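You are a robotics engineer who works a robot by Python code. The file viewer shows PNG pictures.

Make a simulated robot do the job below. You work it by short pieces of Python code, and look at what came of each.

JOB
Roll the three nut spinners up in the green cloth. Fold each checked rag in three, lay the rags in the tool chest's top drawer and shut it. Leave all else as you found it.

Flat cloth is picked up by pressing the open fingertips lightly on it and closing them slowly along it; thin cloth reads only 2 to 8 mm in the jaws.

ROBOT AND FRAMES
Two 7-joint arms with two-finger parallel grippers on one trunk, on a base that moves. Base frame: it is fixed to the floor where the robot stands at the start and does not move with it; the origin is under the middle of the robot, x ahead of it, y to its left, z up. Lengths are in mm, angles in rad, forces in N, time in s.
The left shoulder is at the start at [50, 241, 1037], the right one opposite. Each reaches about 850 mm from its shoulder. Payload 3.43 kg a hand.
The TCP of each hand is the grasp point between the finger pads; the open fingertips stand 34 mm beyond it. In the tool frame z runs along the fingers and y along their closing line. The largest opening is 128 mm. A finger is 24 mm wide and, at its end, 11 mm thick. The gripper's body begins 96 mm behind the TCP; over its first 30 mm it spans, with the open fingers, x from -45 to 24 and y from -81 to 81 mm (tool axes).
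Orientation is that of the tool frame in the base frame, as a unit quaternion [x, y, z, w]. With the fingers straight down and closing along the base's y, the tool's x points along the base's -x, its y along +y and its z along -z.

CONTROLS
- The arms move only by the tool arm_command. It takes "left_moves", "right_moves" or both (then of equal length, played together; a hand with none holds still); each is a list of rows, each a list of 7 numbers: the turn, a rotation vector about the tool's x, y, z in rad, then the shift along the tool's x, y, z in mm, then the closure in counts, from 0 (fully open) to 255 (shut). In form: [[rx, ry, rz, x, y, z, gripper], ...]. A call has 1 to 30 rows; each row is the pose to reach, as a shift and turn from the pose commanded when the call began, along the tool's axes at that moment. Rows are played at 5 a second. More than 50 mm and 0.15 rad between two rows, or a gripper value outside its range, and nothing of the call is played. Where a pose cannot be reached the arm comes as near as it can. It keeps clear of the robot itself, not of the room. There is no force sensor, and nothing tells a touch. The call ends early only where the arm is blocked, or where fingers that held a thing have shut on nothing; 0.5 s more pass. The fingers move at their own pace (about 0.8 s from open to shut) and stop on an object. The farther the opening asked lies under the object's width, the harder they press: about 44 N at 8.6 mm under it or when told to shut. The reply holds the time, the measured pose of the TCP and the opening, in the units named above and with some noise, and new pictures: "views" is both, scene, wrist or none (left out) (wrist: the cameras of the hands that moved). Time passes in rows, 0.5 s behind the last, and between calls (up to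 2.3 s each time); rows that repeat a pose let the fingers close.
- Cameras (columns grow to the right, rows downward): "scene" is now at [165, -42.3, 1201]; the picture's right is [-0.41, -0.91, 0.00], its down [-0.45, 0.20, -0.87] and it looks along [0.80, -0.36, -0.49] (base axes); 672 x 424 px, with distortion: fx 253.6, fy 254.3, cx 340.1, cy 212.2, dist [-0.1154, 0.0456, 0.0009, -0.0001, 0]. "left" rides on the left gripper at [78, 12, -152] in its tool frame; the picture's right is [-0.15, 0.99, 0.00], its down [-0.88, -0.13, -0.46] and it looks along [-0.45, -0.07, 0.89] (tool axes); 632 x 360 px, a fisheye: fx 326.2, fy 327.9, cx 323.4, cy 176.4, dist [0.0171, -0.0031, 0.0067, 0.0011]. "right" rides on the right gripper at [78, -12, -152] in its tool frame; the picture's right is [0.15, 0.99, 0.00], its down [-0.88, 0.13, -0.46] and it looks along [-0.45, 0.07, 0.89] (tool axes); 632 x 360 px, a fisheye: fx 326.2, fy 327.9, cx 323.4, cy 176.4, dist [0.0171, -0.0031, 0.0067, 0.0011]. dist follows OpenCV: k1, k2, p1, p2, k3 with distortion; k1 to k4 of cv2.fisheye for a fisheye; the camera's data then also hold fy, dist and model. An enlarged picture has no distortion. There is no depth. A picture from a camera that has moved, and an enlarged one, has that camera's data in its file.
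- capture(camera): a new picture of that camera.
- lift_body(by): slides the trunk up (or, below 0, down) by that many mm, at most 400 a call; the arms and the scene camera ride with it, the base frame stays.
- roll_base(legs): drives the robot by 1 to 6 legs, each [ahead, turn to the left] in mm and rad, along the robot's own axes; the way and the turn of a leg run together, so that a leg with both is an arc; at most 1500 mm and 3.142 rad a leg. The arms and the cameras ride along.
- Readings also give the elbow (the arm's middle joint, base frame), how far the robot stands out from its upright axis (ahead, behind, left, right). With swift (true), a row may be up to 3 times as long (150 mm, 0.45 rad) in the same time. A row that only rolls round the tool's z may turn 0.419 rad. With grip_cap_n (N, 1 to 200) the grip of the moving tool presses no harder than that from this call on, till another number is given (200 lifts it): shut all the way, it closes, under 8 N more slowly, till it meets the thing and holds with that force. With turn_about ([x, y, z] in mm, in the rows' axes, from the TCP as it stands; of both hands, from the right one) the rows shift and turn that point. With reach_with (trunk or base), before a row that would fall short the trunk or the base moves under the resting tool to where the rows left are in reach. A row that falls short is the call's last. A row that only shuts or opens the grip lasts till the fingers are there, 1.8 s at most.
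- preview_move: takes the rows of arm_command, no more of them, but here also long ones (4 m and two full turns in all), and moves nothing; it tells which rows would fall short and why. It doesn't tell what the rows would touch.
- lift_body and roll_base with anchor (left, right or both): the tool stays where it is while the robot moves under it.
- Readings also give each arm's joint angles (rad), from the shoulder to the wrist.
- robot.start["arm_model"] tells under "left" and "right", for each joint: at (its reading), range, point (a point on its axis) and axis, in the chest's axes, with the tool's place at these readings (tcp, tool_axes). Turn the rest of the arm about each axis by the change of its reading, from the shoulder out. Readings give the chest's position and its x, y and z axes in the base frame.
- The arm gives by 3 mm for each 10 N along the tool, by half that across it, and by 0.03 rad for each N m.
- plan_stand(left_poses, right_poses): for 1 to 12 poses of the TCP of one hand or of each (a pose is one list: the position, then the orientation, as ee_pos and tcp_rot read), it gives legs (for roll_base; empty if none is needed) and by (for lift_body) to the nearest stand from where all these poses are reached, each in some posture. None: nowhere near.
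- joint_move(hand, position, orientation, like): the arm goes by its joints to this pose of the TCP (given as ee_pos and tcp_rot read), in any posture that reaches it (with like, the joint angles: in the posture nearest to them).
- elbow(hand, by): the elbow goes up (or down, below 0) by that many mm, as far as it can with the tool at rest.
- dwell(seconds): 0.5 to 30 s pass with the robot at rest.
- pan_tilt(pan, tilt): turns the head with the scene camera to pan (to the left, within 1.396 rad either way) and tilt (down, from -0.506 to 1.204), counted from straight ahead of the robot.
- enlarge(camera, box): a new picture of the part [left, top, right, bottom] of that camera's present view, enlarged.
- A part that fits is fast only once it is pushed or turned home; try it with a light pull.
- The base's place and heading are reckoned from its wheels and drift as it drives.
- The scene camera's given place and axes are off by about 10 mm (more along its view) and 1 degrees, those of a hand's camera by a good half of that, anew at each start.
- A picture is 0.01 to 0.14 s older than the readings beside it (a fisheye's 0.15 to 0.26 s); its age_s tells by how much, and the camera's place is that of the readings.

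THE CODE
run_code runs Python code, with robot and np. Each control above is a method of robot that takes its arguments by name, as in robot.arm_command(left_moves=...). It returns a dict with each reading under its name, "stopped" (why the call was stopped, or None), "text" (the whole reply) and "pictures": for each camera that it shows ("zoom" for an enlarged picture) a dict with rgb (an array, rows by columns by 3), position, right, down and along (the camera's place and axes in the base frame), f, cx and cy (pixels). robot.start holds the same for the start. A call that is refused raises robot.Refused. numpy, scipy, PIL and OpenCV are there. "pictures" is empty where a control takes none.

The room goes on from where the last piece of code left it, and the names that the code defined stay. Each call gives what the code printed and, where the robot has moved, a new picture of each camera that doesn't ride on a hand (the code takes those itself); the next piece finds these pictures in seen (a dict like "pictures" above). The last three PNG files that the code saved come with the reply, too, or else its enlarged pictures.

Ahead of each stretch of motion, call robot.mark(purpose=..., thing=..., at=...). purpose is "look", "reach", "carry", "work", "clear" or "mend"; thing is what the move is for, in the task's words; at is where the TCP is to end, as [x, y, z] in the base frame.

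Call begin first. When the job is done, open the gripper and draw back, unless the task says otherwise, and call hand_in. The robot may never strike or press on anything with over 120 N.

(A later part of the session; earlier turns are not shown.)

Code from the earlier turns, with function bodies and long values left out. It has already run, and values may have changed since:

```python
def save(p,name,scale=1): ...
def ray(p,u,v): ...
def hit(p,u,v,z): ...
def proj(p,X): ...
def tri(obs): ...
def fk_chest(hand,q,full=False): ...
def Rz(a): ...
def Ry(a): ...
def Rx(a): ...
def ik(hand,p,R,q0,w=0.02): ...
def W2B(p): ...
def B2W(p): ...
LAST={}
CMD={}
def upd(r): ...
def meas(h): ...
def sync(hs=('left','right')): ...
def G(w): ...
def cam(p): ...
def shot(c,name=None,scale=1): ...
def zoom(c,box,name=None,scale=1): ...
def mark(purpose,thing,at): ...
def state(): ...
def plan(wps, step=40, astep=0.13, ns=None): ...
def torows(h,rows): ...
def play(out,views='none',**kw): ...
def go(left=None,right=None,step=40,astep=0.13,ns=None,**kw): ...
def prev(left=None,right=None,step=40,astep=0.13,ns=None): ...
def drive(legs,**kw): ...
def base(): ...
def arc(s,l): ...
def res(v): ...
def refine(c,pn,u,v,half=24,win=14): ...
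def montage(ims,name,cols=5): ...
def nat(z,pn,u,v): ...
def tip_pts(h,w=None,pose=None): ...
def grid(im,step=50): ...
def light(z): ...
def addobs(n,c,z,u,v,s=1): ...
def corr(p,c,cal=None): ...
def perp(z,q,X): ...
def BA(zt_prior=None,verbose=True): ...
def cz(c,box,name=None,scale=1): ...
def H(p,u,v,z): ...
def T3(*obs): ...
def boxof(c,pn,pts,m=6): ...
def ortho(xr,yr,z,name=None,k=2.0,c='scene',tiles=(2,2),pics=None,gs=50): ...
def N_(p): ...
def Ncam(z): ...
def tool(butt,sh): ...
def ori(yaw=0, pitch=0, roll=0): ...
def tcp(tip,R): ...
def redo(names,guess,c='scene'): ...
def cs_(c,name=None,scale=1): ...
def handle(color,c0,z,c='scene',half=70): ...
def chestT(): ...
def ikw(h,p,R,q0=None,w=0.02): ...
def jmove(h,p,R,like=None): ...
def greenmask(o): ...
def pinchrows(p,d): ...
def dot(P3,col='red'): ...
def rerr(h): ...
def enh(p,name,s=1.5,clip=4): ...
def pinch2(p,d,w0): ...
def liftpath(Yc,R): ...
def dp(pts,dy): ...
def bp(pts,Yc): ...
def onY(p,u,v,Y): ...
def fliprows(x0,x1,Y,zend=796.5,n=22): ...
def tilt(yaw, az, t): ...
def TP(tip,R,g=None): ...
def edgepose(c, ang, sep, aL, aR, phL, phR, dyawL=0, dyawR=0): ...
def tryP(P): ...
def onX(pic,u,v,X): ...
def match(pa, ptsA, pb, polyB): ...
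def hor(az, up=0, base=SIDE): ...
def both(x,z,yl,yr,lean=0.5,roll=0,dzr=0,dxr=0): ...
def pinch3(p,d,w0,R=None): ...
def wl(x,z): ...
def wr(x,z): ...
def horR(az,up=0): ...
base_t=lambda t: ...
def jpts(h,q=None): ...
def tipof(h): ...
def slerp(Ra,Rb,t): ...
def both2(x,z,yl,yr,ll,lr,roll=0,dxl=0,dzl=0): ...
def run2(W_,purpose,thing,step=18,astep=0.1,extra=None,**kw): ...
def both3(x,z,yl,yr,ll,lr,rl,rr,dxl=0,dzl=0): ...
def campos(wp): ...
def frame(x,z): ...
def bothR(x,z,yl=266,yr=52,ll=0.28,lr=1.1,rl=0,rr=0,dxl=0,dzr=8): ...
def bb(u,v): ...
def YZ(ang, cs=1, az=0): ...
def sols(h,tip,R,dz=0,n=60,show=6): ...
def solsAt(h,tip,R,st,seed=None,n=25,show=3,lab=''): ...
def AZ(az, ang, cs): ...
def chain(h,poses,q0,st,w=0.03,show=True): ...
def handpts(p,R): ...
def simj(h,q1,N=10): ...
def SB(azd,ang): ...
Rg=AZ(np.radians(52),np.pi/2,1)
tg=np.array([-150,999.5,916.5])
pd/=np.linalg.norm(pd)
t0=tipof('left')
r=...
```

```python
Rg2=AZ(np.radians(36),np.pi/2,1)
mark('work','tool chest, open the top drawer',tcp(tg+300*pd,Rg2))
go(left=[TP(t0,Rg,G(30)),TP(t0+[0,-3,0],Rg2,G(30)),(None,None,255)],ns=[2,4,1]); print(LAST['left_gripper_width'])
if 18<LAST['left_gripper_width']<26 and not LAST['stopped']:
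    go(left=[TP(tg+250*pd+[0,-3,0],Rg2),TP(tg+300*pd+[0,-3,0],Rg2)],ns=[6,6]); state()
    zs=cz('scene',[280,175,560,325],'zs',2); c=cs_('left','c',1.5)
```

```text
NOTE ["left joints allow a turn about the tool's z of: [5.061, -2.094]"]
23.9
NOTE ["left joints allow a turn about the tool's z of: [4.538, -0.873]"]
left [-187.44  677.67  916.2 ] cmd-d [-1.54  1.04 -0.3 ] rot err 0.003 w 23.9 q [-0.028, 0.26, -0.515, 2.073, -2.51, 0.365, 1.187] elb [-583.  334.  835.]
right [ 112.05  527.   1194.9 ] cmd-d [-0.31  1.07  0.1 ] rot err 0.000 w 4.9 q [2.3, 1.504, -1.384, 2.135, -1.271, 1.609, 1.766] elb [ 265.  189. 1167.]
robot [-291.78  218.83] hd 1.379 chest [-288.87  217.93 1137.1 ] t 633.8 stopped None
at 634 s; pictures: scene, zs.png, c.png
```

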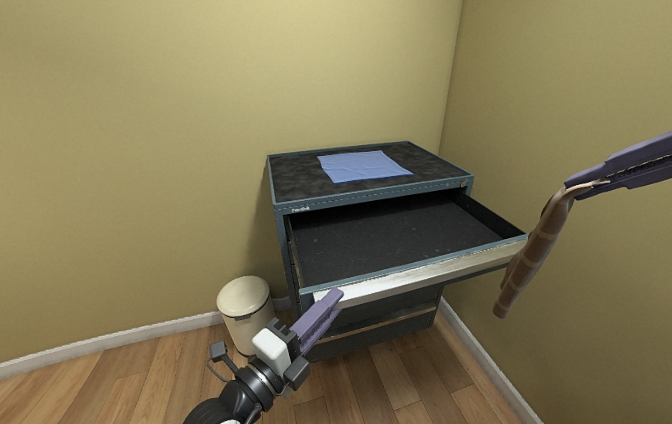

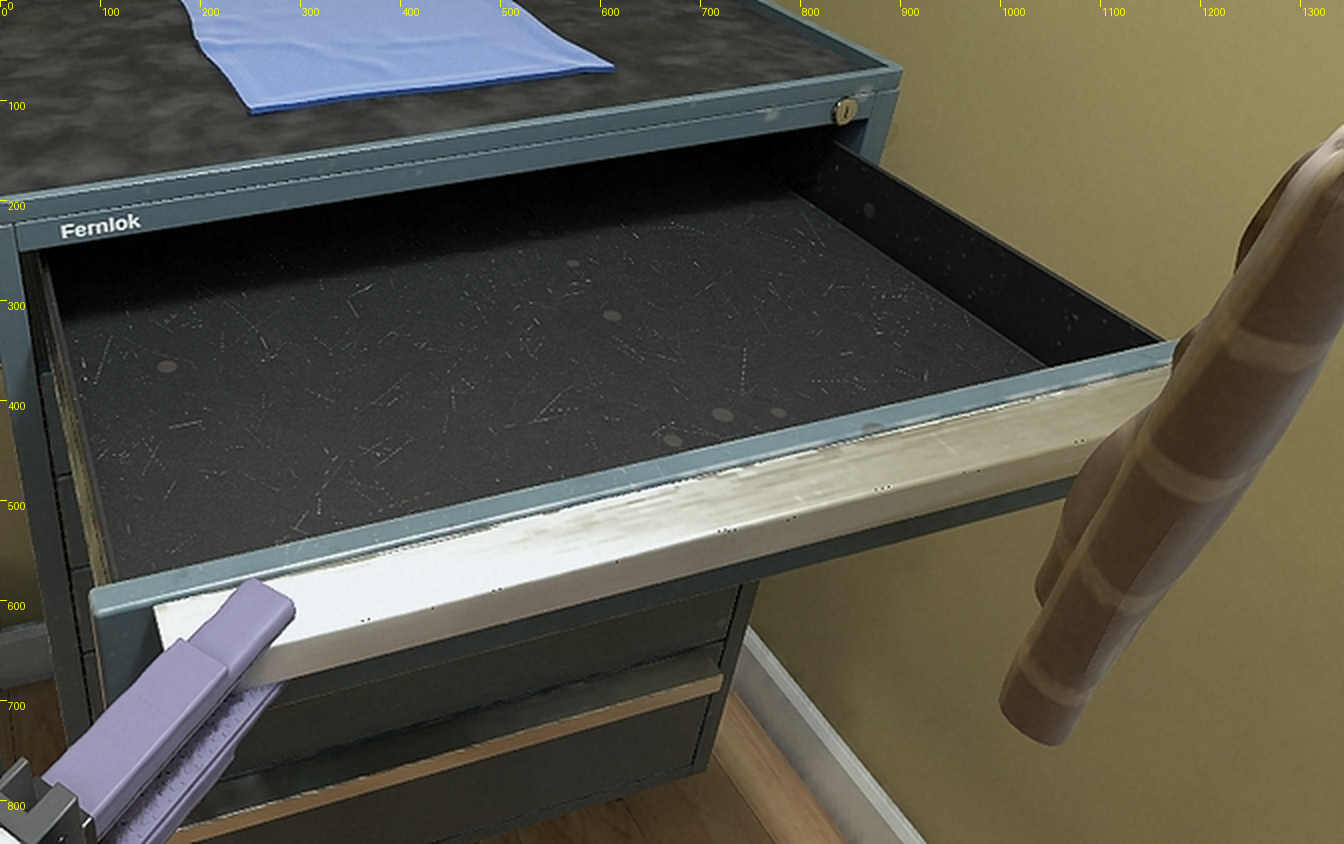

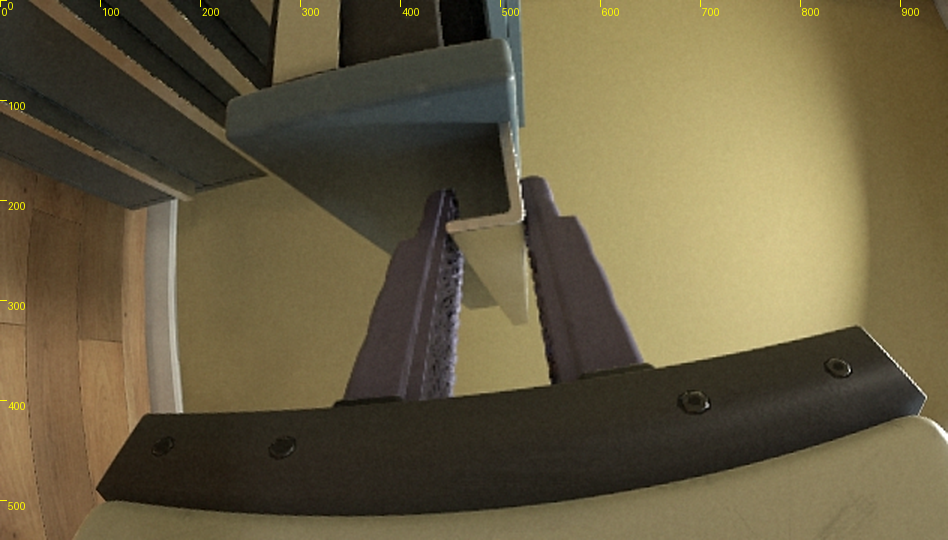

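```python
t1=tipof('left'); d2=Rg2[:,2]
L=[TP(t1,Rg2,G(44)),TP(t1-62*d2+[0,-8,0],Rg2,G(50)),TP(t1-62*d2+[0,-45,70],AZ(np.radians(15),1.4,1),G(56))]
r=prev(left=L,step=25)
if 'every row' in r['text']:
    mark('clear','tool chest, top drawer rail',L[-1][0])
    go(left=L,ns=[2,3,4]); state()
b=cs_('right','b',2)
```

```text
8 rows: every row is in reach
NOTE ["left joints allow a turn about the tool's z of: [5.411, -2.094]"]
left [-239.33  606.59  993.3 ] cmd-d [1.59 0.08 1.02] rot err 0.004 w 55.9 q [0.223, 0.78, -0.489, 2.391, -1.97, 0.628, 1.325] elb [-710.  418.  919.]
right [ 112.52  526.35 1194.8 ] cmd-d [0.16 0.42 0.  ] rot err 0.000 w 4.9 q [2.302, 1.503, -1.382, 2.133, -1.269, 1.611, 1.768] elb [ 265.  189. 1166.]
robot [-291.77  218.73] hd 1.379 chest [-288.61  217.35 1136.3 ] t 636.9 stopped None
at 637 s; pictures: scene, b.png
```

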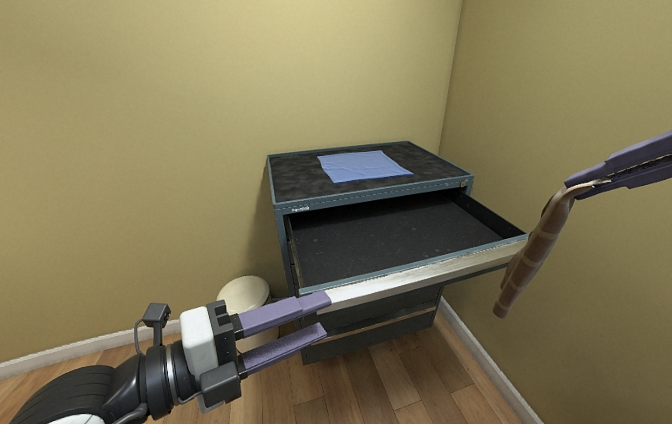

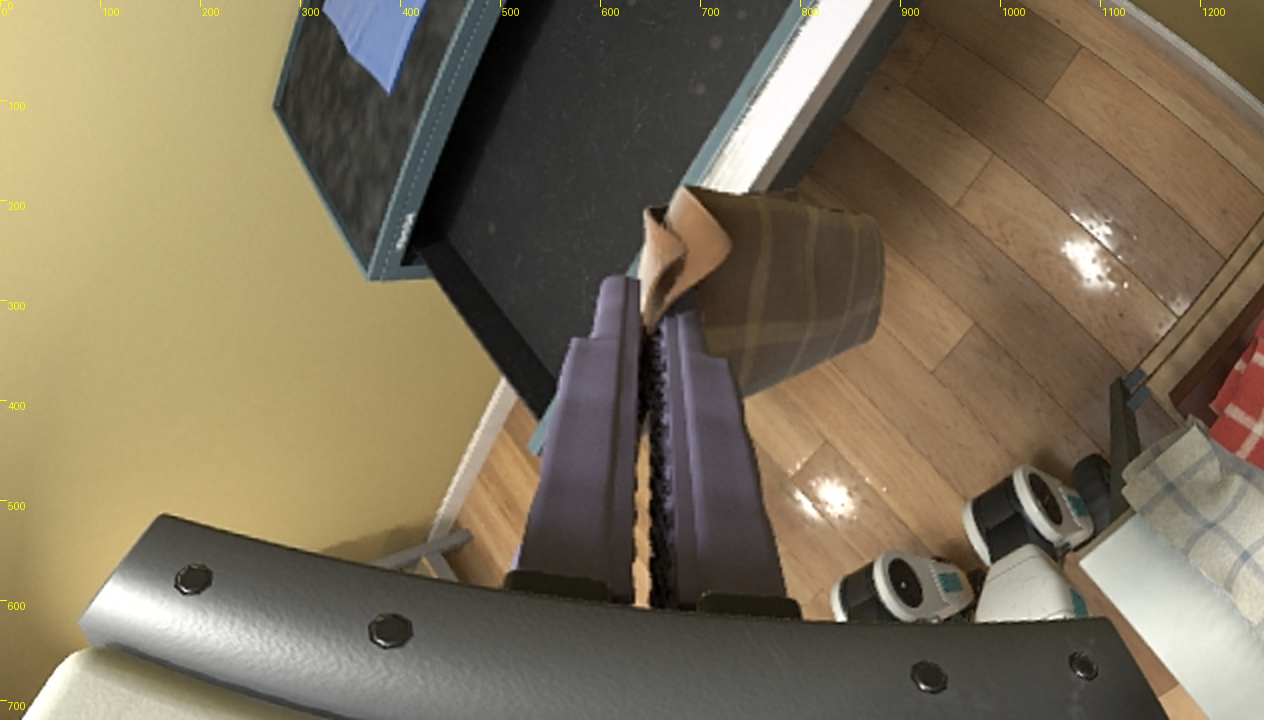

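```python
zr=cz('right',[220,0,400,150],'zr',2)
print(T3((zs,722,415),(b,716,43)),T3((zs,672,441),(b,708,72)),T3((zs,167,367),(b,491,229)),T3((zs,778,412),(b,731,18)))
print('front panel inner top',H(zs,115,585,931).round(),H(zs,1160,342,931).round(),'right wall top',H(zs,835,142,915).round(),H(zs,1160,340,915).round())
```

```text
(array([162.62, 811.72, 856.44]), [0.8, 0.8]) (array([134.86, 817.37, 838.93]), [1.1, 1.1]) (array([-143.36,  971.12,  856.56]), [0.8, 0.8]) (array([188.91, 799.67, 865.29]), [2.8, 2.8])
front panel inner top [-220.  730.  931.] [357. 715. 931.] right wall top [ 397. 1004.  915.] [385. 731. 915.]
at 637 s; pictures: zr.png
```

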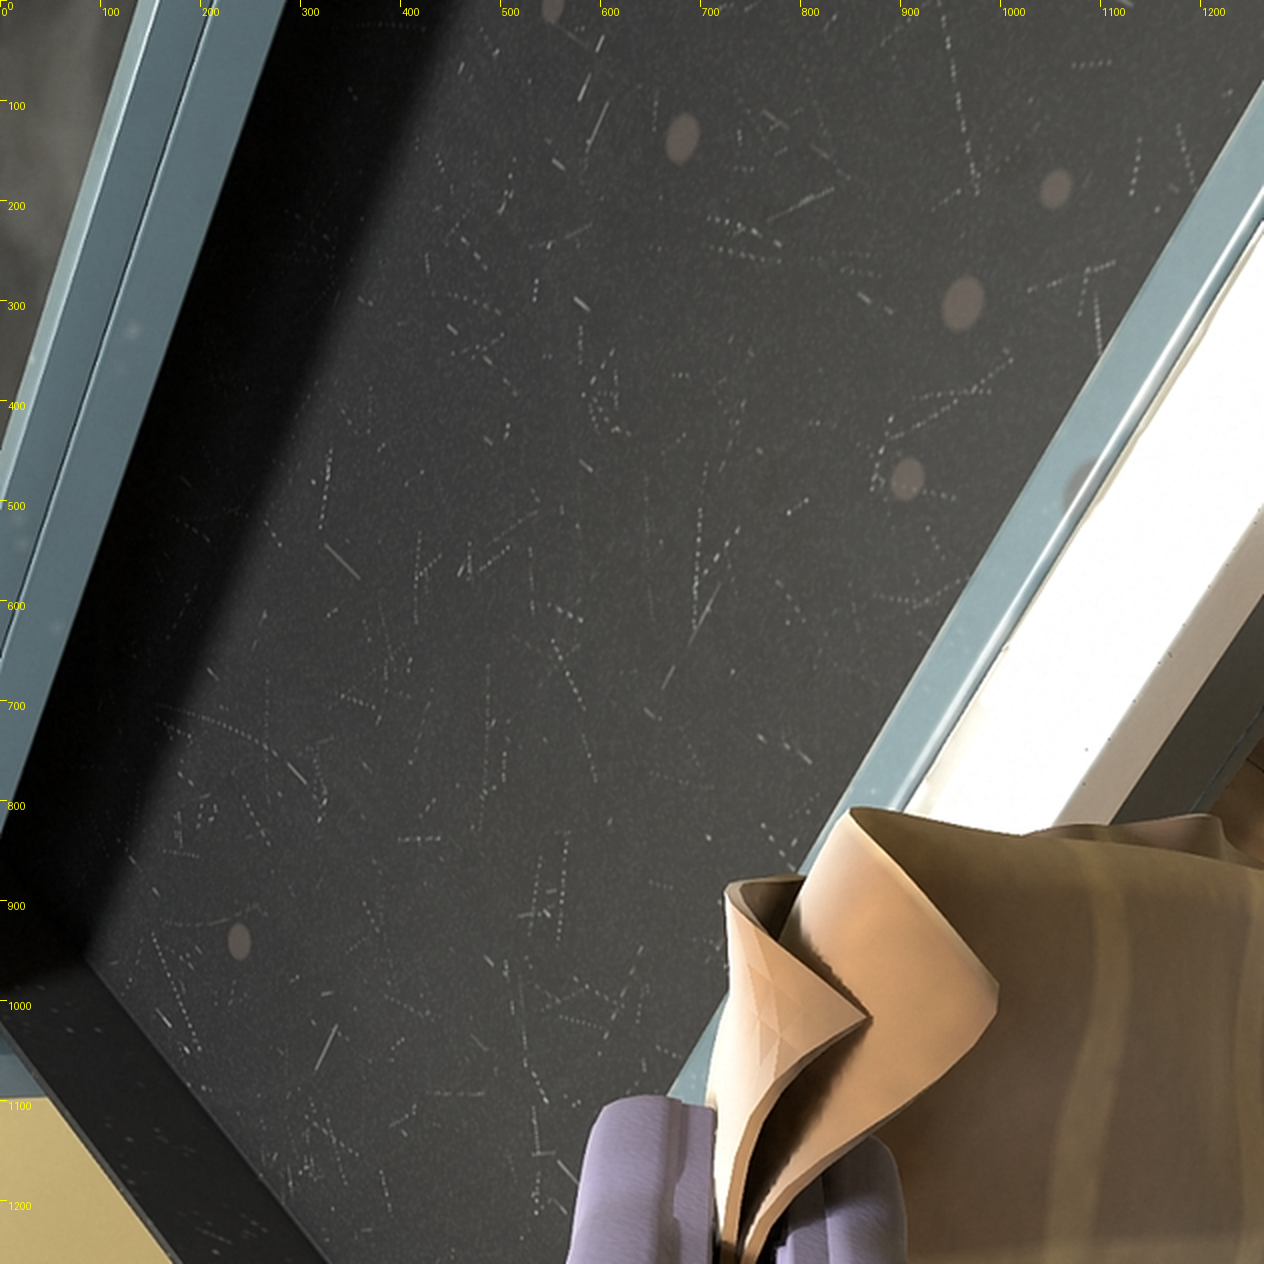

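```python
for p,q in [((722,415),(963,303)),((672,441),(908,479)),((167,367),(239,941)),((778,412),(1056,189)),((612,316),(683,139))]:
    print(T3((zs,*p),(zr,*q)))
print('left wall foot',H(zr,85,958,852).round(),H(zr,325,1260,852).round(),'right wall foot',H(zs,790,188,852).round(),H(zs,1045,365,852).round())
```

```text
(array([162.7 , 811.61, 856.26]), [1.0, 1.0])
(array([120.65, 801.82, 855.66]), [0.9, 0.9])
(array([-143.15,  971.01,  855.53]), [0.1, 0.1])
(array([195.02, 801.5 , 857.53]), [1.2, 1.2])
(array([157.71, 923.49, 856.94]), [1.5, 1.5])
left wall foot [-208. 1052.  852.] [-214.  874.  852.] right wall foot [ 406. 1047.  852.] [395. 792. 852.]
at 637 s; pictures: none, as the robot has not moved
```

```python
def laypath(x0,y0,azd,ang0,ang1,S,zf=856,Lf=222):
    a=np.radians(azd); e=np.array([np.cos(a),np.sin(a),0]); o=np.array([x0,y0,zf])
    pts=[(0,Lf+16),(-22,Lf-5),(-62,Lf-40),(-112,Lf-88),(-160,Lf-145),(-200,26),(-214,13)]
    angs=np.linspace(ang0,ang1,len(pts))
    return [TP(o+e*u+[0,0,v],S(azd,g)) for (u,v),g in zip(pts,angs)]
tr=tipof('right'); print(tr)
for azd in (0,8):
    R_=[TP((230,680,1180),SB(60,0.8)),TP((335,785,1170),SB(azd,0.85))]+laypath(345,790,azd,0.85,0.8,SB)
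    print(azd,end=' '); r=prev(right=R_,step=30,astep=0.1)
```

```text
[ 108.81  548.5  1169.62]
0 38 rows: right hand would fall short: row 15, 16, 17, 18, 19, 20, 21, 22, 23, 24, 25, 26, 27, 28, 29, 30 (row 15: the arm is stretched; short by 9.0 mm and 0.07 rad; no clear posture reaches the last pose from here; it does with the base 100.0 mm ahead and 0.0 to the left; it does with the tool turned by [-0.017, -0.175, 0.192] rad about the base axes; with reach_with the robot looks for a place from which the rows are in reach)
8 37 rows: right hand would fall short: row 16, 17, 18, 19, 20, 25, 26, 27, 28, 29, 30 (row 16: joint 4 at its end (1 is at the shoulder); short by 15.0 mm and 0.14 rad; another posture of the arm reaches the last pose; with reach_with the robot looks for a place from which the rows are in reach)
at 637 s; pictures: scene
```

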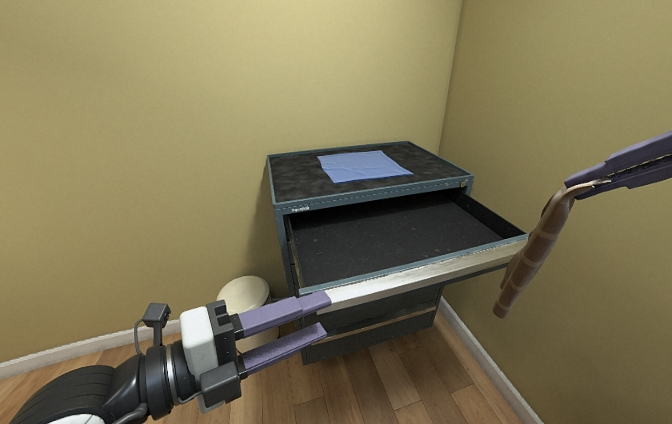

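```python
s=(-291.8,218.7,1.379)
def rel(p,s=s): d=np.array(p[:2])-s[:2]; return (Rz(-s[2])[:2,:2]@d).round()
print('wheel',rel(H(b,1108,470,60)),rel(H(b,1085,535,150)),'leg foot',rel(H(b,1118,385,0)),'table corner',rel(H(b,1080,562,779)),H(b,1080,562,779).round())
for adv in (120,170):
    s2=arc(s,[adv,0]); st=(s2[0],s2[1],s2[2],1137); sh=np.array([s2[0]-s[0],s2[1]-s[1],0])
    print(adv,np.round(s2,2))
    W_=[TP(tr+sh,CMD['right'][1]),TP((230,740,1180),SB(60,0.8)),TP((335,785,1170),SB(20,0.85))]+laypath(345,790,0,0.85,0.8,SB)
    chain('right',[(w[0]+34*w[1][:,2],w[1]) for w in W_],LAST['right_joint angles'],st)
```

```text
wheel [  20. -218.] [ -35. -136.] leg foot [ 130. -317.] table corner [ 145. -282.] [ 12. 308. 779.]
120 [-268.93  336.5     1.38]
   [ 132.  666. 1170.] e 0.0 0.000 [ 2.3   1.51 -1.38  2.13 -1.27  1.61  1.76] elb [ 285.  306. 1165.]
   [ 230.  740. 1180.] e 0.0 0.000 [ 2.25  1.16 -1.56  2.   -1.88  1.85  2.63] elb [ 269.  396. 1227.]
   [ 335.  785. 1170.] e 0.0 0.000 [ 2.12  0.82 -1.75  1.39 -2.15  1.97  2.94] elb [ 223.  490. 1253.]
   [ 345.  790. 1094.] e 18.2 0.075 [ 1.86  0.6  -1.64  0.91 -2.3   2.01  3.  ] elb [ 181.  562. 1211.]
   [ 323.  790. 1073.] e 28.5 0.121 [ 1.83  0.54 -1.65  0.86 -2.25  2.01  3.  ] elb [ 169.  574. 1206.]
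   [ 283.  790. 1038.] e 44.2 0.194 [ 1.77  0.35 -1.71  0.6  -2.19  2.01  3.  ] elb [ 120.  610. 1193.]
   [233. 790. 990.] e 48.1 0.265 [ 1.61 -0.03 -1.11  0.03 -2.86  1.95  3.  ] elb [   9.  648. 1159.]
   [185. 790. 933.] e 51.0 0.306 [ 1.52 -0.11 -1.08  0.03 -2.86  1.96  3.  ] elb [ -14.  650. 1130.]
   [145. 790. 882.] e 50.8 0.357 [ 1.44 -0.17 -1.06  0.03 -2.86  1.93  3.  ] elb [ -33.  649. 1106.]
   [131. 790. 869.] e 50.6 0.373 [ 1.42 -0.19 -1.04  0.03 -2.86  1.93  3.  ] elb [ -39.  648. 1100.]
170 [-259.39  385.58    1.38]
   [ 141.  715. 1170.] e 0.0 0.000 [ 2.3   1.51 -1.38  2.13 -1.27  1.61  1.76] elb [ 294.  355. 1165.]
   [ 230.  740. 1180.] e 0.0 0.000 [ 2.3   1.24 -1.51  2.14 -1.8   1.94  2.66] elb [ 285.  420. 1217.]
   [ 335.  785. 1170.] e 2.4 0.017 [ 2.27  0.93 -1.86  1.61 -2.05  2.01  3.  ] elb [ 250.  497. 1261.]
   [ 345.  790. 1094.] e 34.2 0.191 [ 2.03  0.74 -1.86  1.15 -2.06  2.01  3.  ] elb [ 220.  566. 1239.]
   [ 323.  790. 1073.] e 43.2 0.248 [ 2.    0.71 -1.87  1.14 -2.01  2.01  3.  ] elb [ 215.  576. 1235.]
   [ 283.  790. 1038.] e 58.7 0.342 [ 1.96  0.57 -1.96  0.99 -1.86  2.01  3.  ] elb [ 184.  609. 1233.]
   [233. 790. 990.] e 78.2 0.358 [ 1.62 -0.02 -2.57  0.03 -1.4   2.01  3.  ] elb [  28.  697. 1137.]
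   [185. 790. 933.] e 80.8 0.399 [ 1.52 -0.1  -2.57  0.03 -1.37  2.01  3.  ] elb [   3.  697. 1105.]
   [145. 790. 882.] e 74.6 0.464 [ 1.43 -0.18 -2.57  0.03 -1.35  2.01  3.  ] elb [ -20.  694. 1079.]
   [131. 790. 869.] e 73.5 0.479 [ 1.41 -0.2  -2.57  0.03 -1.34  2.    3.  ] elb [ -27.  692. 1073.]
at 637 s; pictures: none, as the robot has not moved
```

```python
s2=arc(s,[175,0.2]); st=(s2[0],s2[1],s2[2],1137); print(np.round(s2,2))
def moved(tip,R,s,s2):
    Q=Rz(s2[2]-s[2]); return Q@(np.array(tip)-[s[0],s[1],0])+[s2[0],s2[1],0],Q@R
t2,R2=moved(tr,CMD['right'][1],s,s2)
W_=[TP(t2,R2),TP((-40,850,1180),SB(150,0.75)),TP((-170,950,1170),SB(178,0.7))]+laypath(-170,955,178.4,0.7,0.55,SB)
chain('right',[(w[0]+34*w[1][:,2],w[1]) for w in W_],LAST['right_joint angles'],st)
print(moved(tipof('left'),CMD['left'][1],s,s2)[0])
```

```text
[-275.78  392.67    1.58]
   [  51.  795. 1170.] e 0.0 0.000 [ 2.3   1.51 -1.38  2.13 -1.27  1.61  1.76] elb [ 273.  473. 1165.]
   [ -40.  850. 1180.] e 0.0 0.000 [ 2.15  1.28 -1.41  1.91 -1.12  1.4   1.39] elb [ 255.  536. 1199.]
   [-170.  950. 1170.] e 0.0 0.000 [ 1.94  0.7  -1.38  1.29 -1.01  1.44  0.84] elb [ 148.  678. 1231.]
   [-170.  955. 1094.] e 0.0 0.000 [ 1.81  0.77 -1.42  1.43 -1.06  1.3   0.8 ] elb [ 166.  674. 1196.]
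   [-148.  954. 1073.] e 0.0 0.000 [ 1.78  0.82 -1.43  1.45 -1.07  1.3   0.76] elb [ 177.  666. 1188.]
   [-108.  953. 1038.] e 0.0 0.000 [ 1.73  0.91 -1.45  1.47 -1.08  1.3   0.67] elb [ 196.  650. 1172.]
   [-58. 952. 990.] e 0.0 0.000 [ 1.65  1.   -1.47  1.47 -1.09  1.28  0.53] elb [ 214.  629. 1154.]
   [-10. 951. 933.] e 0.0 0.000 [ 1.56  1.07 -1.5   1.43 -1.09  1.24  0.37] elb [ 226.  612. 1136.]
   [ 30. 949. 882.] e 0.0 0.000 [ 1.47  1.1  -1.52  1.36 -1.09  1.2   0.23] elb [ 231.  604. 1122.]
   [ 44. 949. 869.] e 0.0 0.000 [ 1.45  1.11 -1.53  1.33 -1.1   1.2   0.2 ] elb [ 232.  603. 1119.]
[-272.97  797.78  986.5 ]
at 637 s; pictures: none, as the robot has not moved
```

```python
def RW(x,y,z,s): return Rz(s[2])@np.array([x,y,0.])+[s[0],s[1],z]
L=[TP(RW(385,70,1030,s),AZ(s[2]+np.radians(-70),1.4,1),G(56))]
R_=[TP(tr+[-10,10,18],SB(120,0.72))]
r=prev(left=L,right=R_,step=25)
if 'every row' in r['text']:
    mark('carry','brown checked rag',tcp((44,949,869),SB(178,0.55)))
    go(left=L,right=R_,step=25)
    drive([[175,0.2]]); state()
    a=cs_('scene','a',2); b=cs_('right','b',1.5)
```

```text
4 rows: every row is in reach
NOTE ["left joints allow a turn about the tool's z of: [4.014, -2.618]", "right joints allow a turn about the tool's z of: [1.222, -4.538]"]
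[] None
left [-375.92  766.65 1036.6 ] cmd-d [0. 0. 0.] rot err 0.000 w 55.9 q [0.082, 1.082, -0.131, 2.372, -1.203, 0.656, 0.86] elb [-785.  473.  991.]
right [  52.83  780.82 1213.3 ] cmd-d [0. 0. 0.] rot err 0.000 w 4.9 q [2.293, 1.44, -1.372, 2.035, -1.211, 1.609, 1.665] elb [ 274.  485. 1180.]
robot [-273.75  392.54] hd 1.568 chest [-271.87  391.84 1137.2 ] t 640.1 stopped None
at 641 s; pictures: scene, a.png, b.png
```

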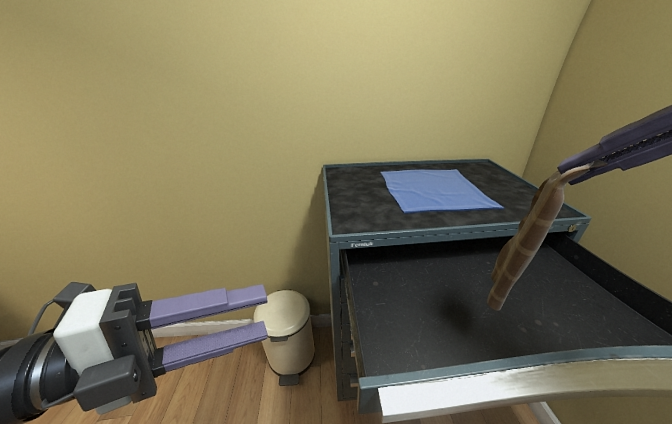

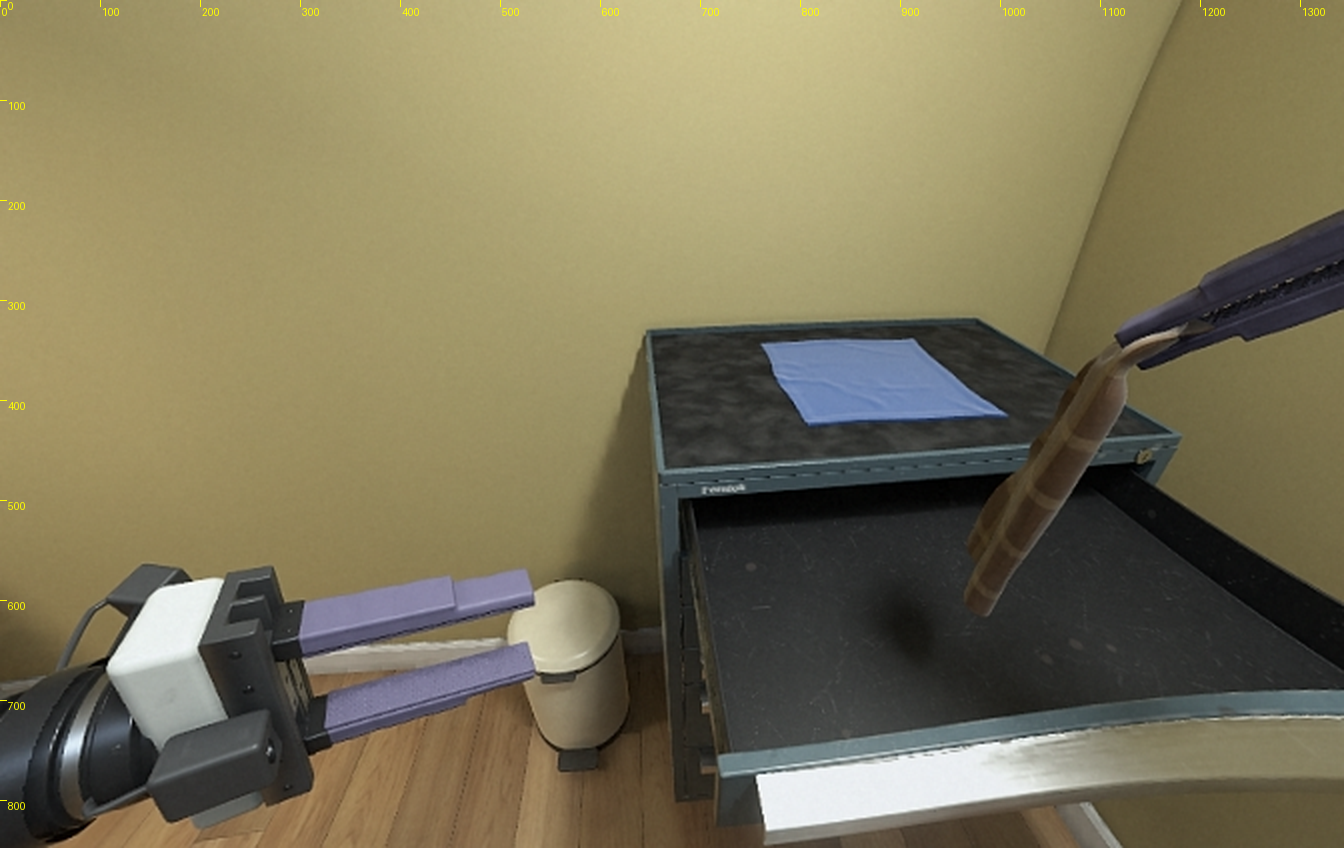

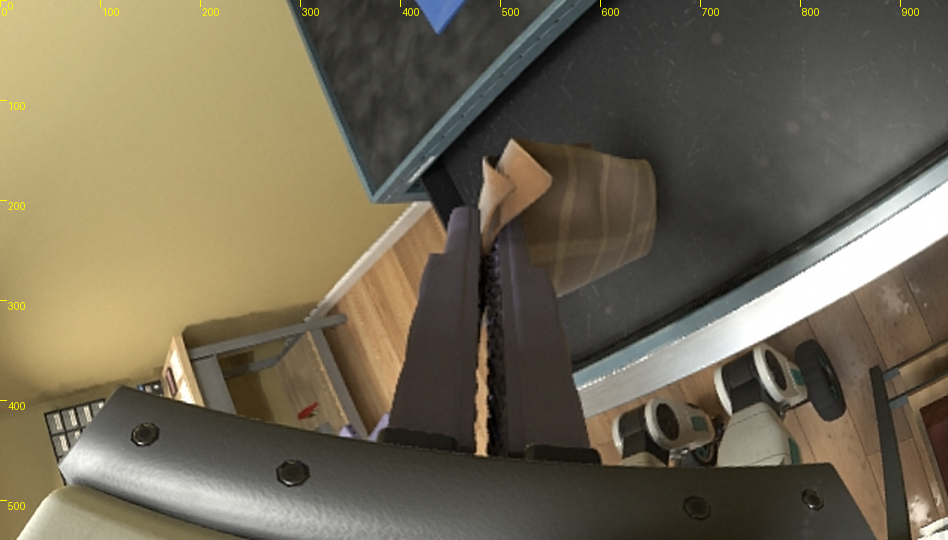

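```python
print(state())
a=cs_('scene','a',2); b=cs_('right','b',1.5)
```

```text
left [-375.92  766.65 1036.6 ] cmd-d [0. 0. 0.] rot err 0.000 w 55.9 q [0.082, 1.082, -0.131, 2.372, -1.203, 0.656, 0.86] elb [-785.  473.  991.]
right [  52.83  780.82 1213.3 ] cmd-d [0. 0. 0.] rot err 0.000 w 4.9 q [2.293, 1.44, -1.372, 2.035, -1.211, 1.609, 1.665] elb [ 274.  485. 1180.]
robot [-273.75  392.54] hd 1.568 chest [-271.87  391.84 1137.2 ] t 640.1 stopped None
None
at 643 s; pictures: a.png, b.png
```

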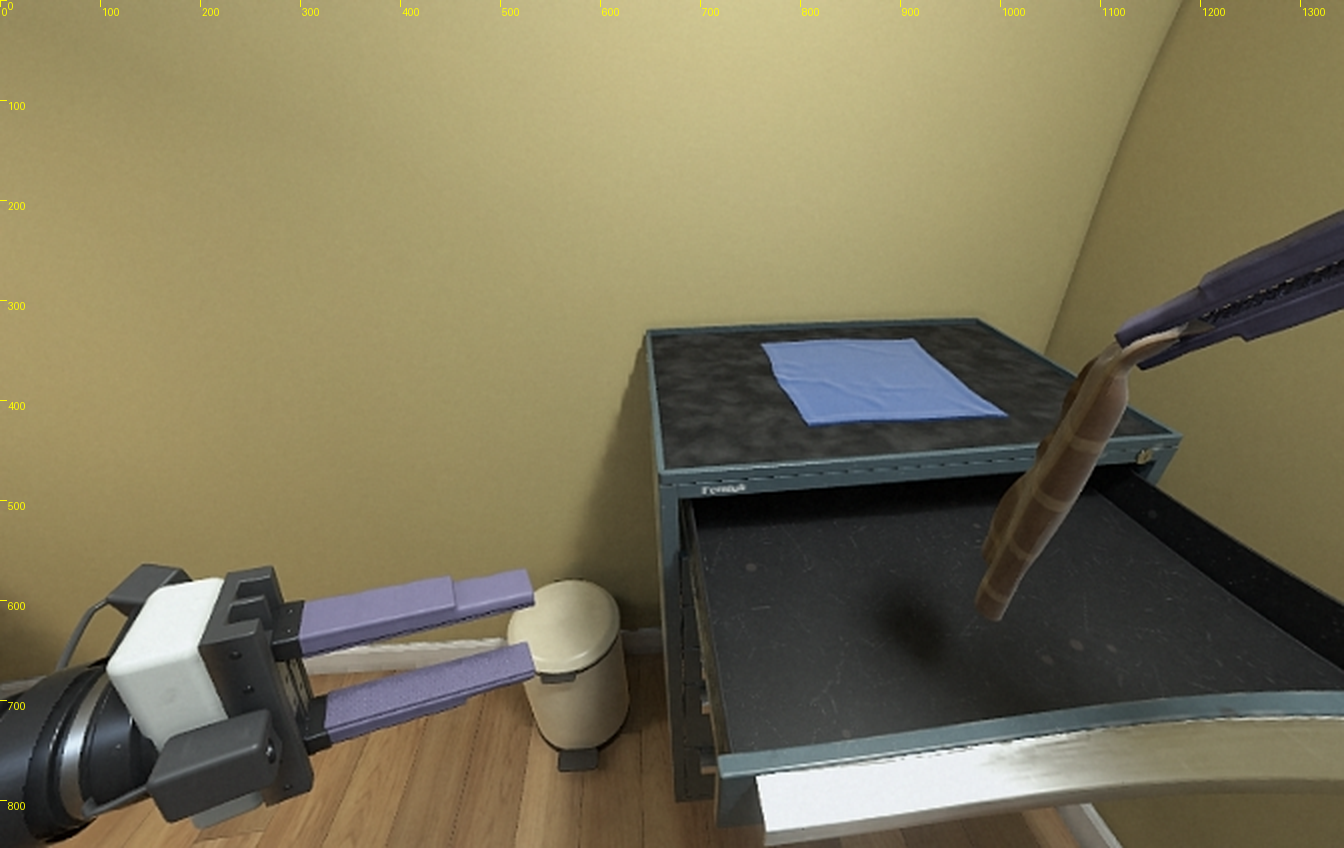

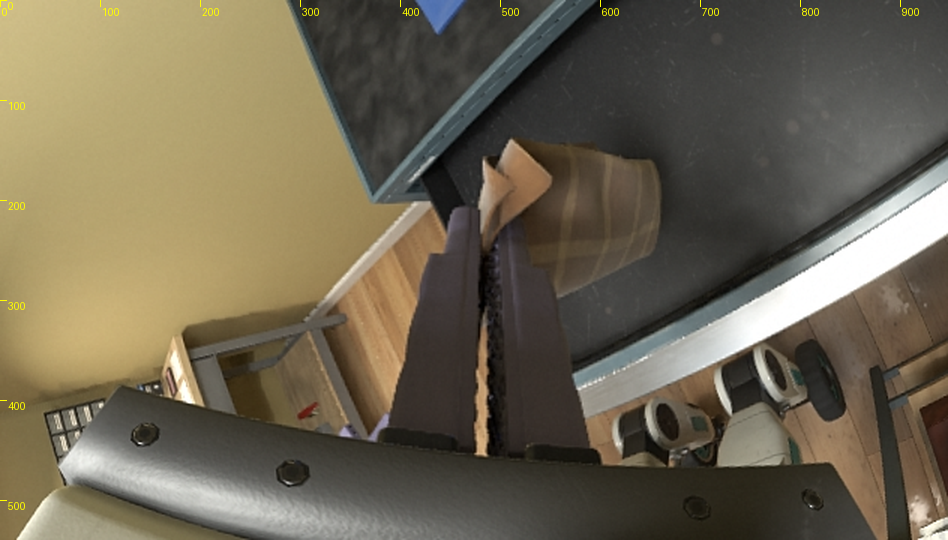

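```python
print('chest top FL',H(a,660,473,969),'FR',H(a,1181,436,969))
print('front panel top inner L',H(a,718,756,931),'outer L',H(a,720,775,931),'inner R',H(a,1340,691,931))
print('left wall top', H(a,694,502,915),H(a,730,750,915))
print('right wall top',H(a,1135,472,915),H(a,1340,600,915))
print('right wall bottom',H(a,1095,490,856),H(a,1340,668,856))
print('wrist: chest FL',H(b,374,200,969), 'T3',T3((a,660,473),(b,374,200)))
print('rag free end',T3((a,992,618),(b,655,250)))
print(tipof('right'))
```

```text
chest top FL [-240.95 1017.87  969.  ] FR [441.87 996.71 969.  ]
front panel top inner L [-229.04  729.96  931.  ] outer L [-230.03  717.38  931.  ] inner R [253.12 712.9  931.  ]
left wall top [-200.92 1028.11  915.  ] [-217.61  740.32  915.  ]
right wall top [400.49 997.26 915.  ] [392.18 791.5  915.  ]
right wall bottom [ 400.44 1034.24  856.  ] [389.47 762.07 856.  ]
wrist: chest FL [-237.31 1017.84  969.  ] T3 (array([-240.57, 1020.29,  966.56]), [0.6, 0.6])
rag free end (array([ 14.97, 786.56, 956.43]), [2.4, 2.4])
[  42.81  801.2  1188.  ]
at 643 s; pictures: none, as the robot has not moved
```

```python
w=[TP((-40,850,1184),SB(150,.75)),TP((-160,945,1170),SB(178,.7))]
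r=prev(right=w,step=30,astep=0.1)
if 'every row' in r['text']:
    mark('carry','brown checked rag',tcp((44,949,869),SB(178.4,.55)))
    go(right=w,step=30,astep=0.1)
    print(state())
    a=cs_('scene','a',2); b=cs_('right','b',1.5)
```

```text
10 rows: every row is in reach
NOTE ["right joints allow a turn about the tool's z of: [2.618, -3.84]"]
left [-375.95  766.95 1036.7 ] cmd-d [-0.03  0.3   0.1 ] rot err 0.000 w 55.9 q [0.084, 1.082, -0.131, 2.372, -1.203, 0.656, 0.862] elb [-785.  473.  991.]
right [-138.38  938.29 1195.8 ] cmd-d [ 0.26 -0.06  0.19] rot err 0.004 w 4.9 q [1.967, 0.714, -1.424, 1.3, -0.979, 1.428, 0.82] elb [ 157.  670. 1235.]
robot [-272.64  391.55] hd 1.575 chest [-271.69  392.06 1136.9 ] t 645.1 stopped None
None
at 646 s; pictures: scene, a.png, b.png
```

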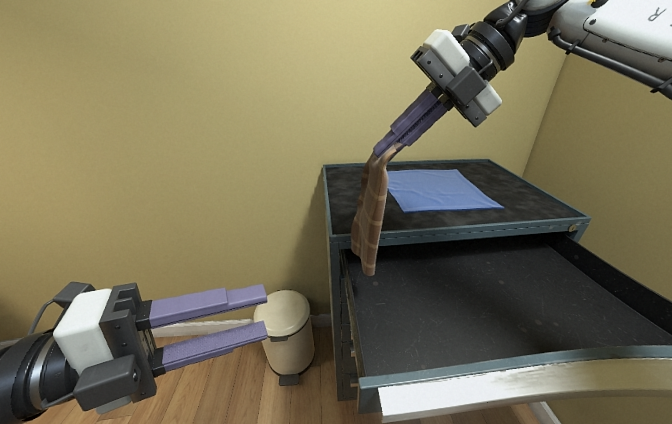

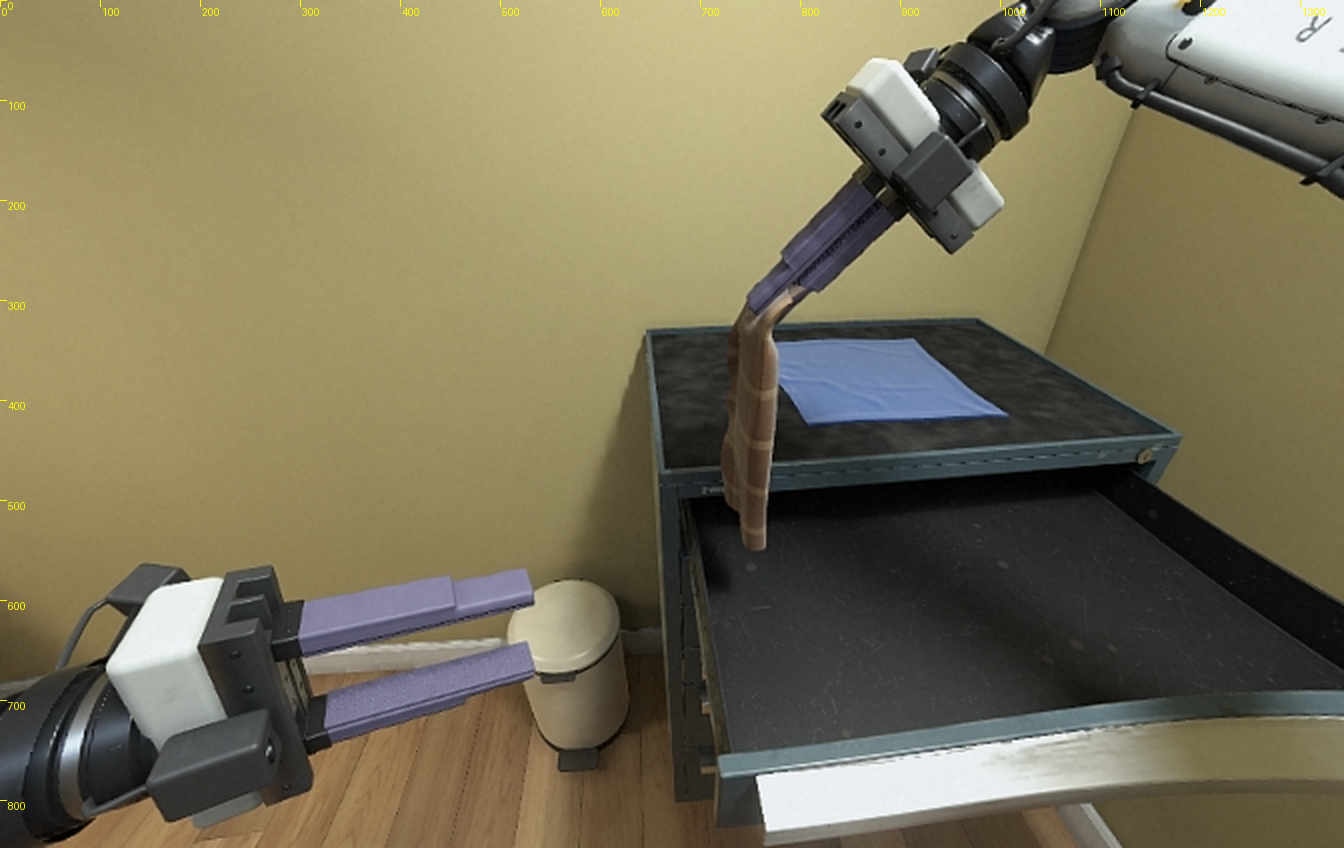

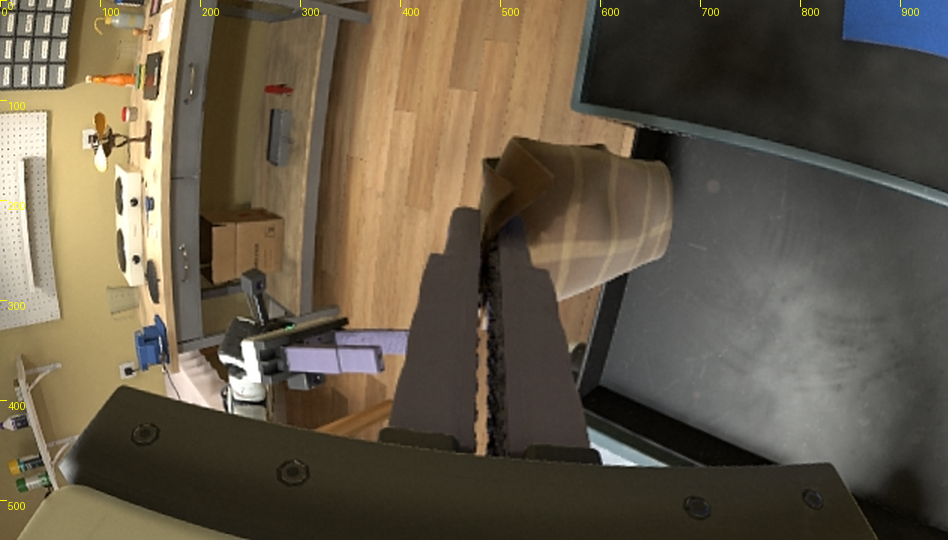

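```python
print('near corner',T3((a,755,549),(b,665,256)))
print('far corner',T3((a,731,511),(b,668,163)))
print('chest FL',T3((a,660,473),(b,573,107)))
```

```text
near corner (array([-154.2 ,  913.51,  940.47]), [3.2, 3.2])
far corner (array([-165.99,  985.02,  932.46]), [0.1, 0.1])
chest FL (array([-240.88, 1016.64,  969.27]), [0.3, 0.3])
at 646 s; pictures: none, as the robot has not moved
```

```python
w=laypath(-162,948,178.4,0.7,0.55,SB,Lf=226)
r=prev(right=w,step=25,astep=0.1)
if 'every row' in r['text']:
    go(right=w,step=25,astep=0.1)
    print(state()); print(tipof('right'))
    a=cs_('scene','a',2); b=cs_('right','b',1.5)
```

```text
18 rows: every row is in reach
NOTE ["right joints allow a turn about the tool's z of: [2.967, -3.142]"]
left [-376.16  767.02 1036.6 ] cmd-d [-0.24  0.38  0.  ] rot err 0.000 w 55.9 q [0.084, 1.082, -0.131, 2.372, -1.203, 0.656, 0.862] elb [-785.  474.  991.]
right [ 68.84 936.33 897.4 ] cmd-d [-0.4   0.7  -0.15] rot err 0.002 w 4.9 q [1.463, 1.115, -1.548, 1.344, -1.089, 1.194, 0.188] elb [ 238.  597. 1121.]
robot [-272.74  391.54] hd 1.575 chest [-271.9   392.14 1136.8 ] t 651.6 stopped None
None
[ 51.92 942.02 869.  ]
at 652 s; pictures: scene, a.png, b.png
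```

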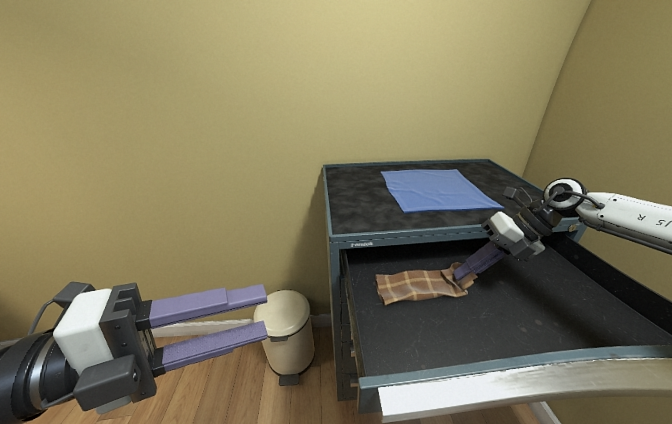

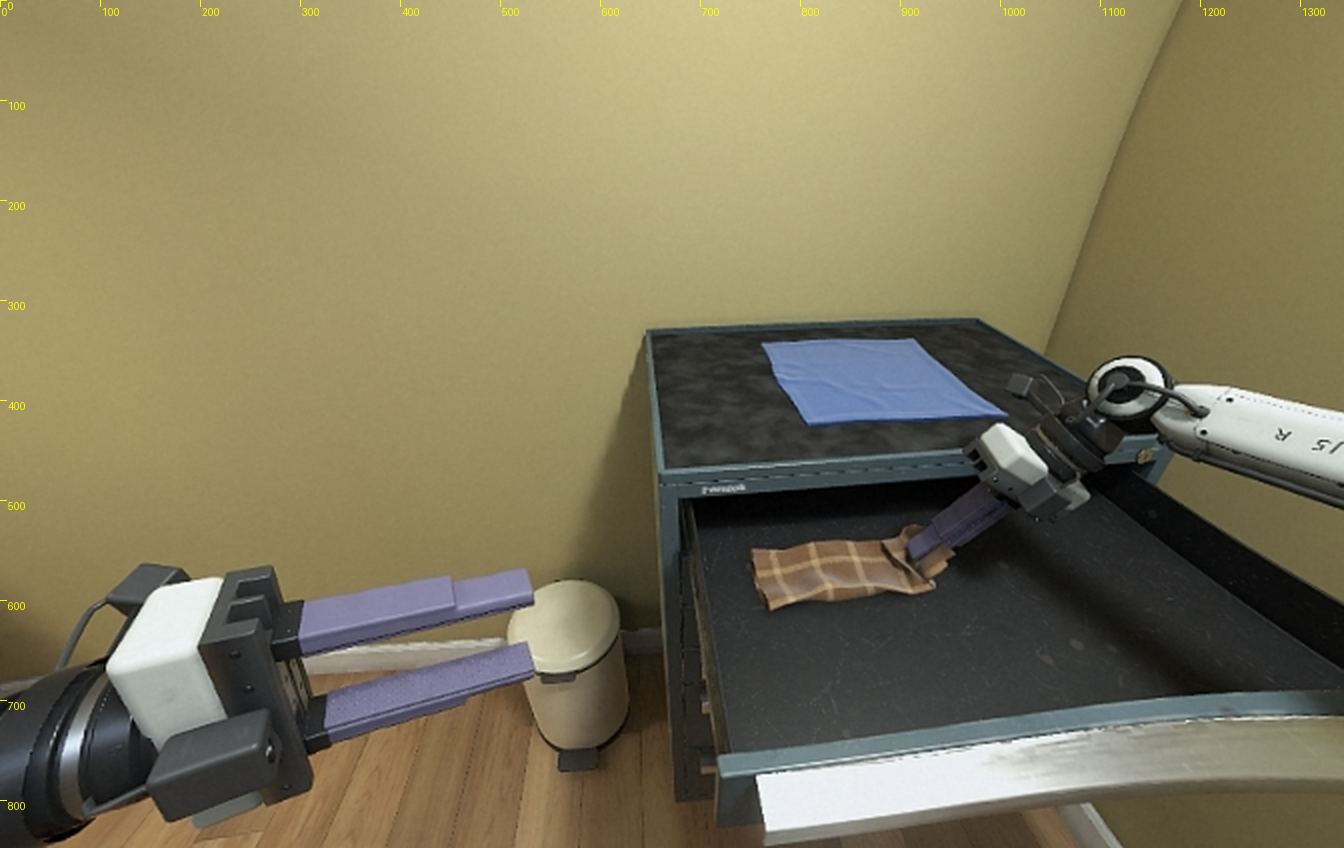

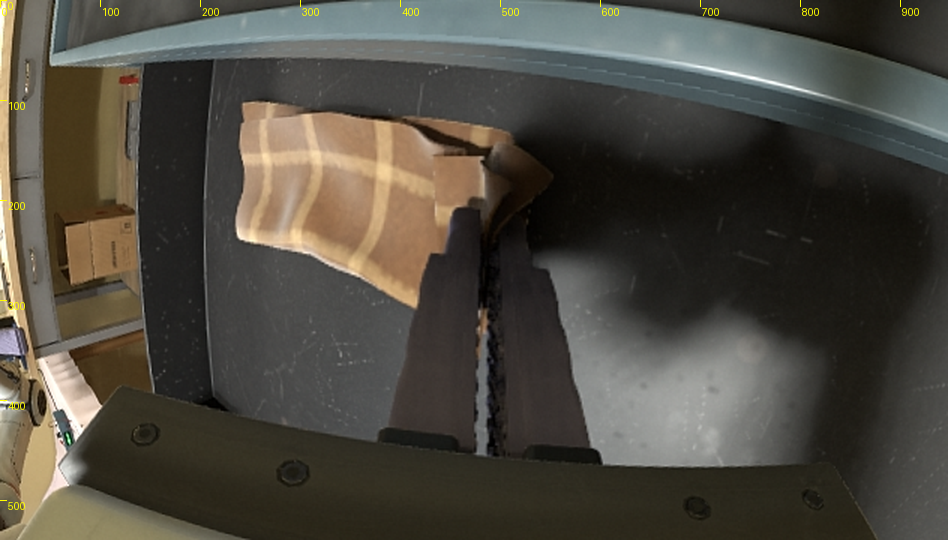

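```python
z1=cz('scene',[365,245,495,327],'z1',1.6); z2=cz('right',[240,50,420,230],'z2',1.3)
print([H(a,u,v,860).round() for u,v in [(752,550),(770,609),(934,590),(915,527)]])
```

```text
[array([-135.,  994.,  860.]), array([-137.,  905.,  860.]), array([ 53., 900., 860.]), array([  85., 1001.,  860.])]
at 652 s; pictures: z1.png, z2.png
```

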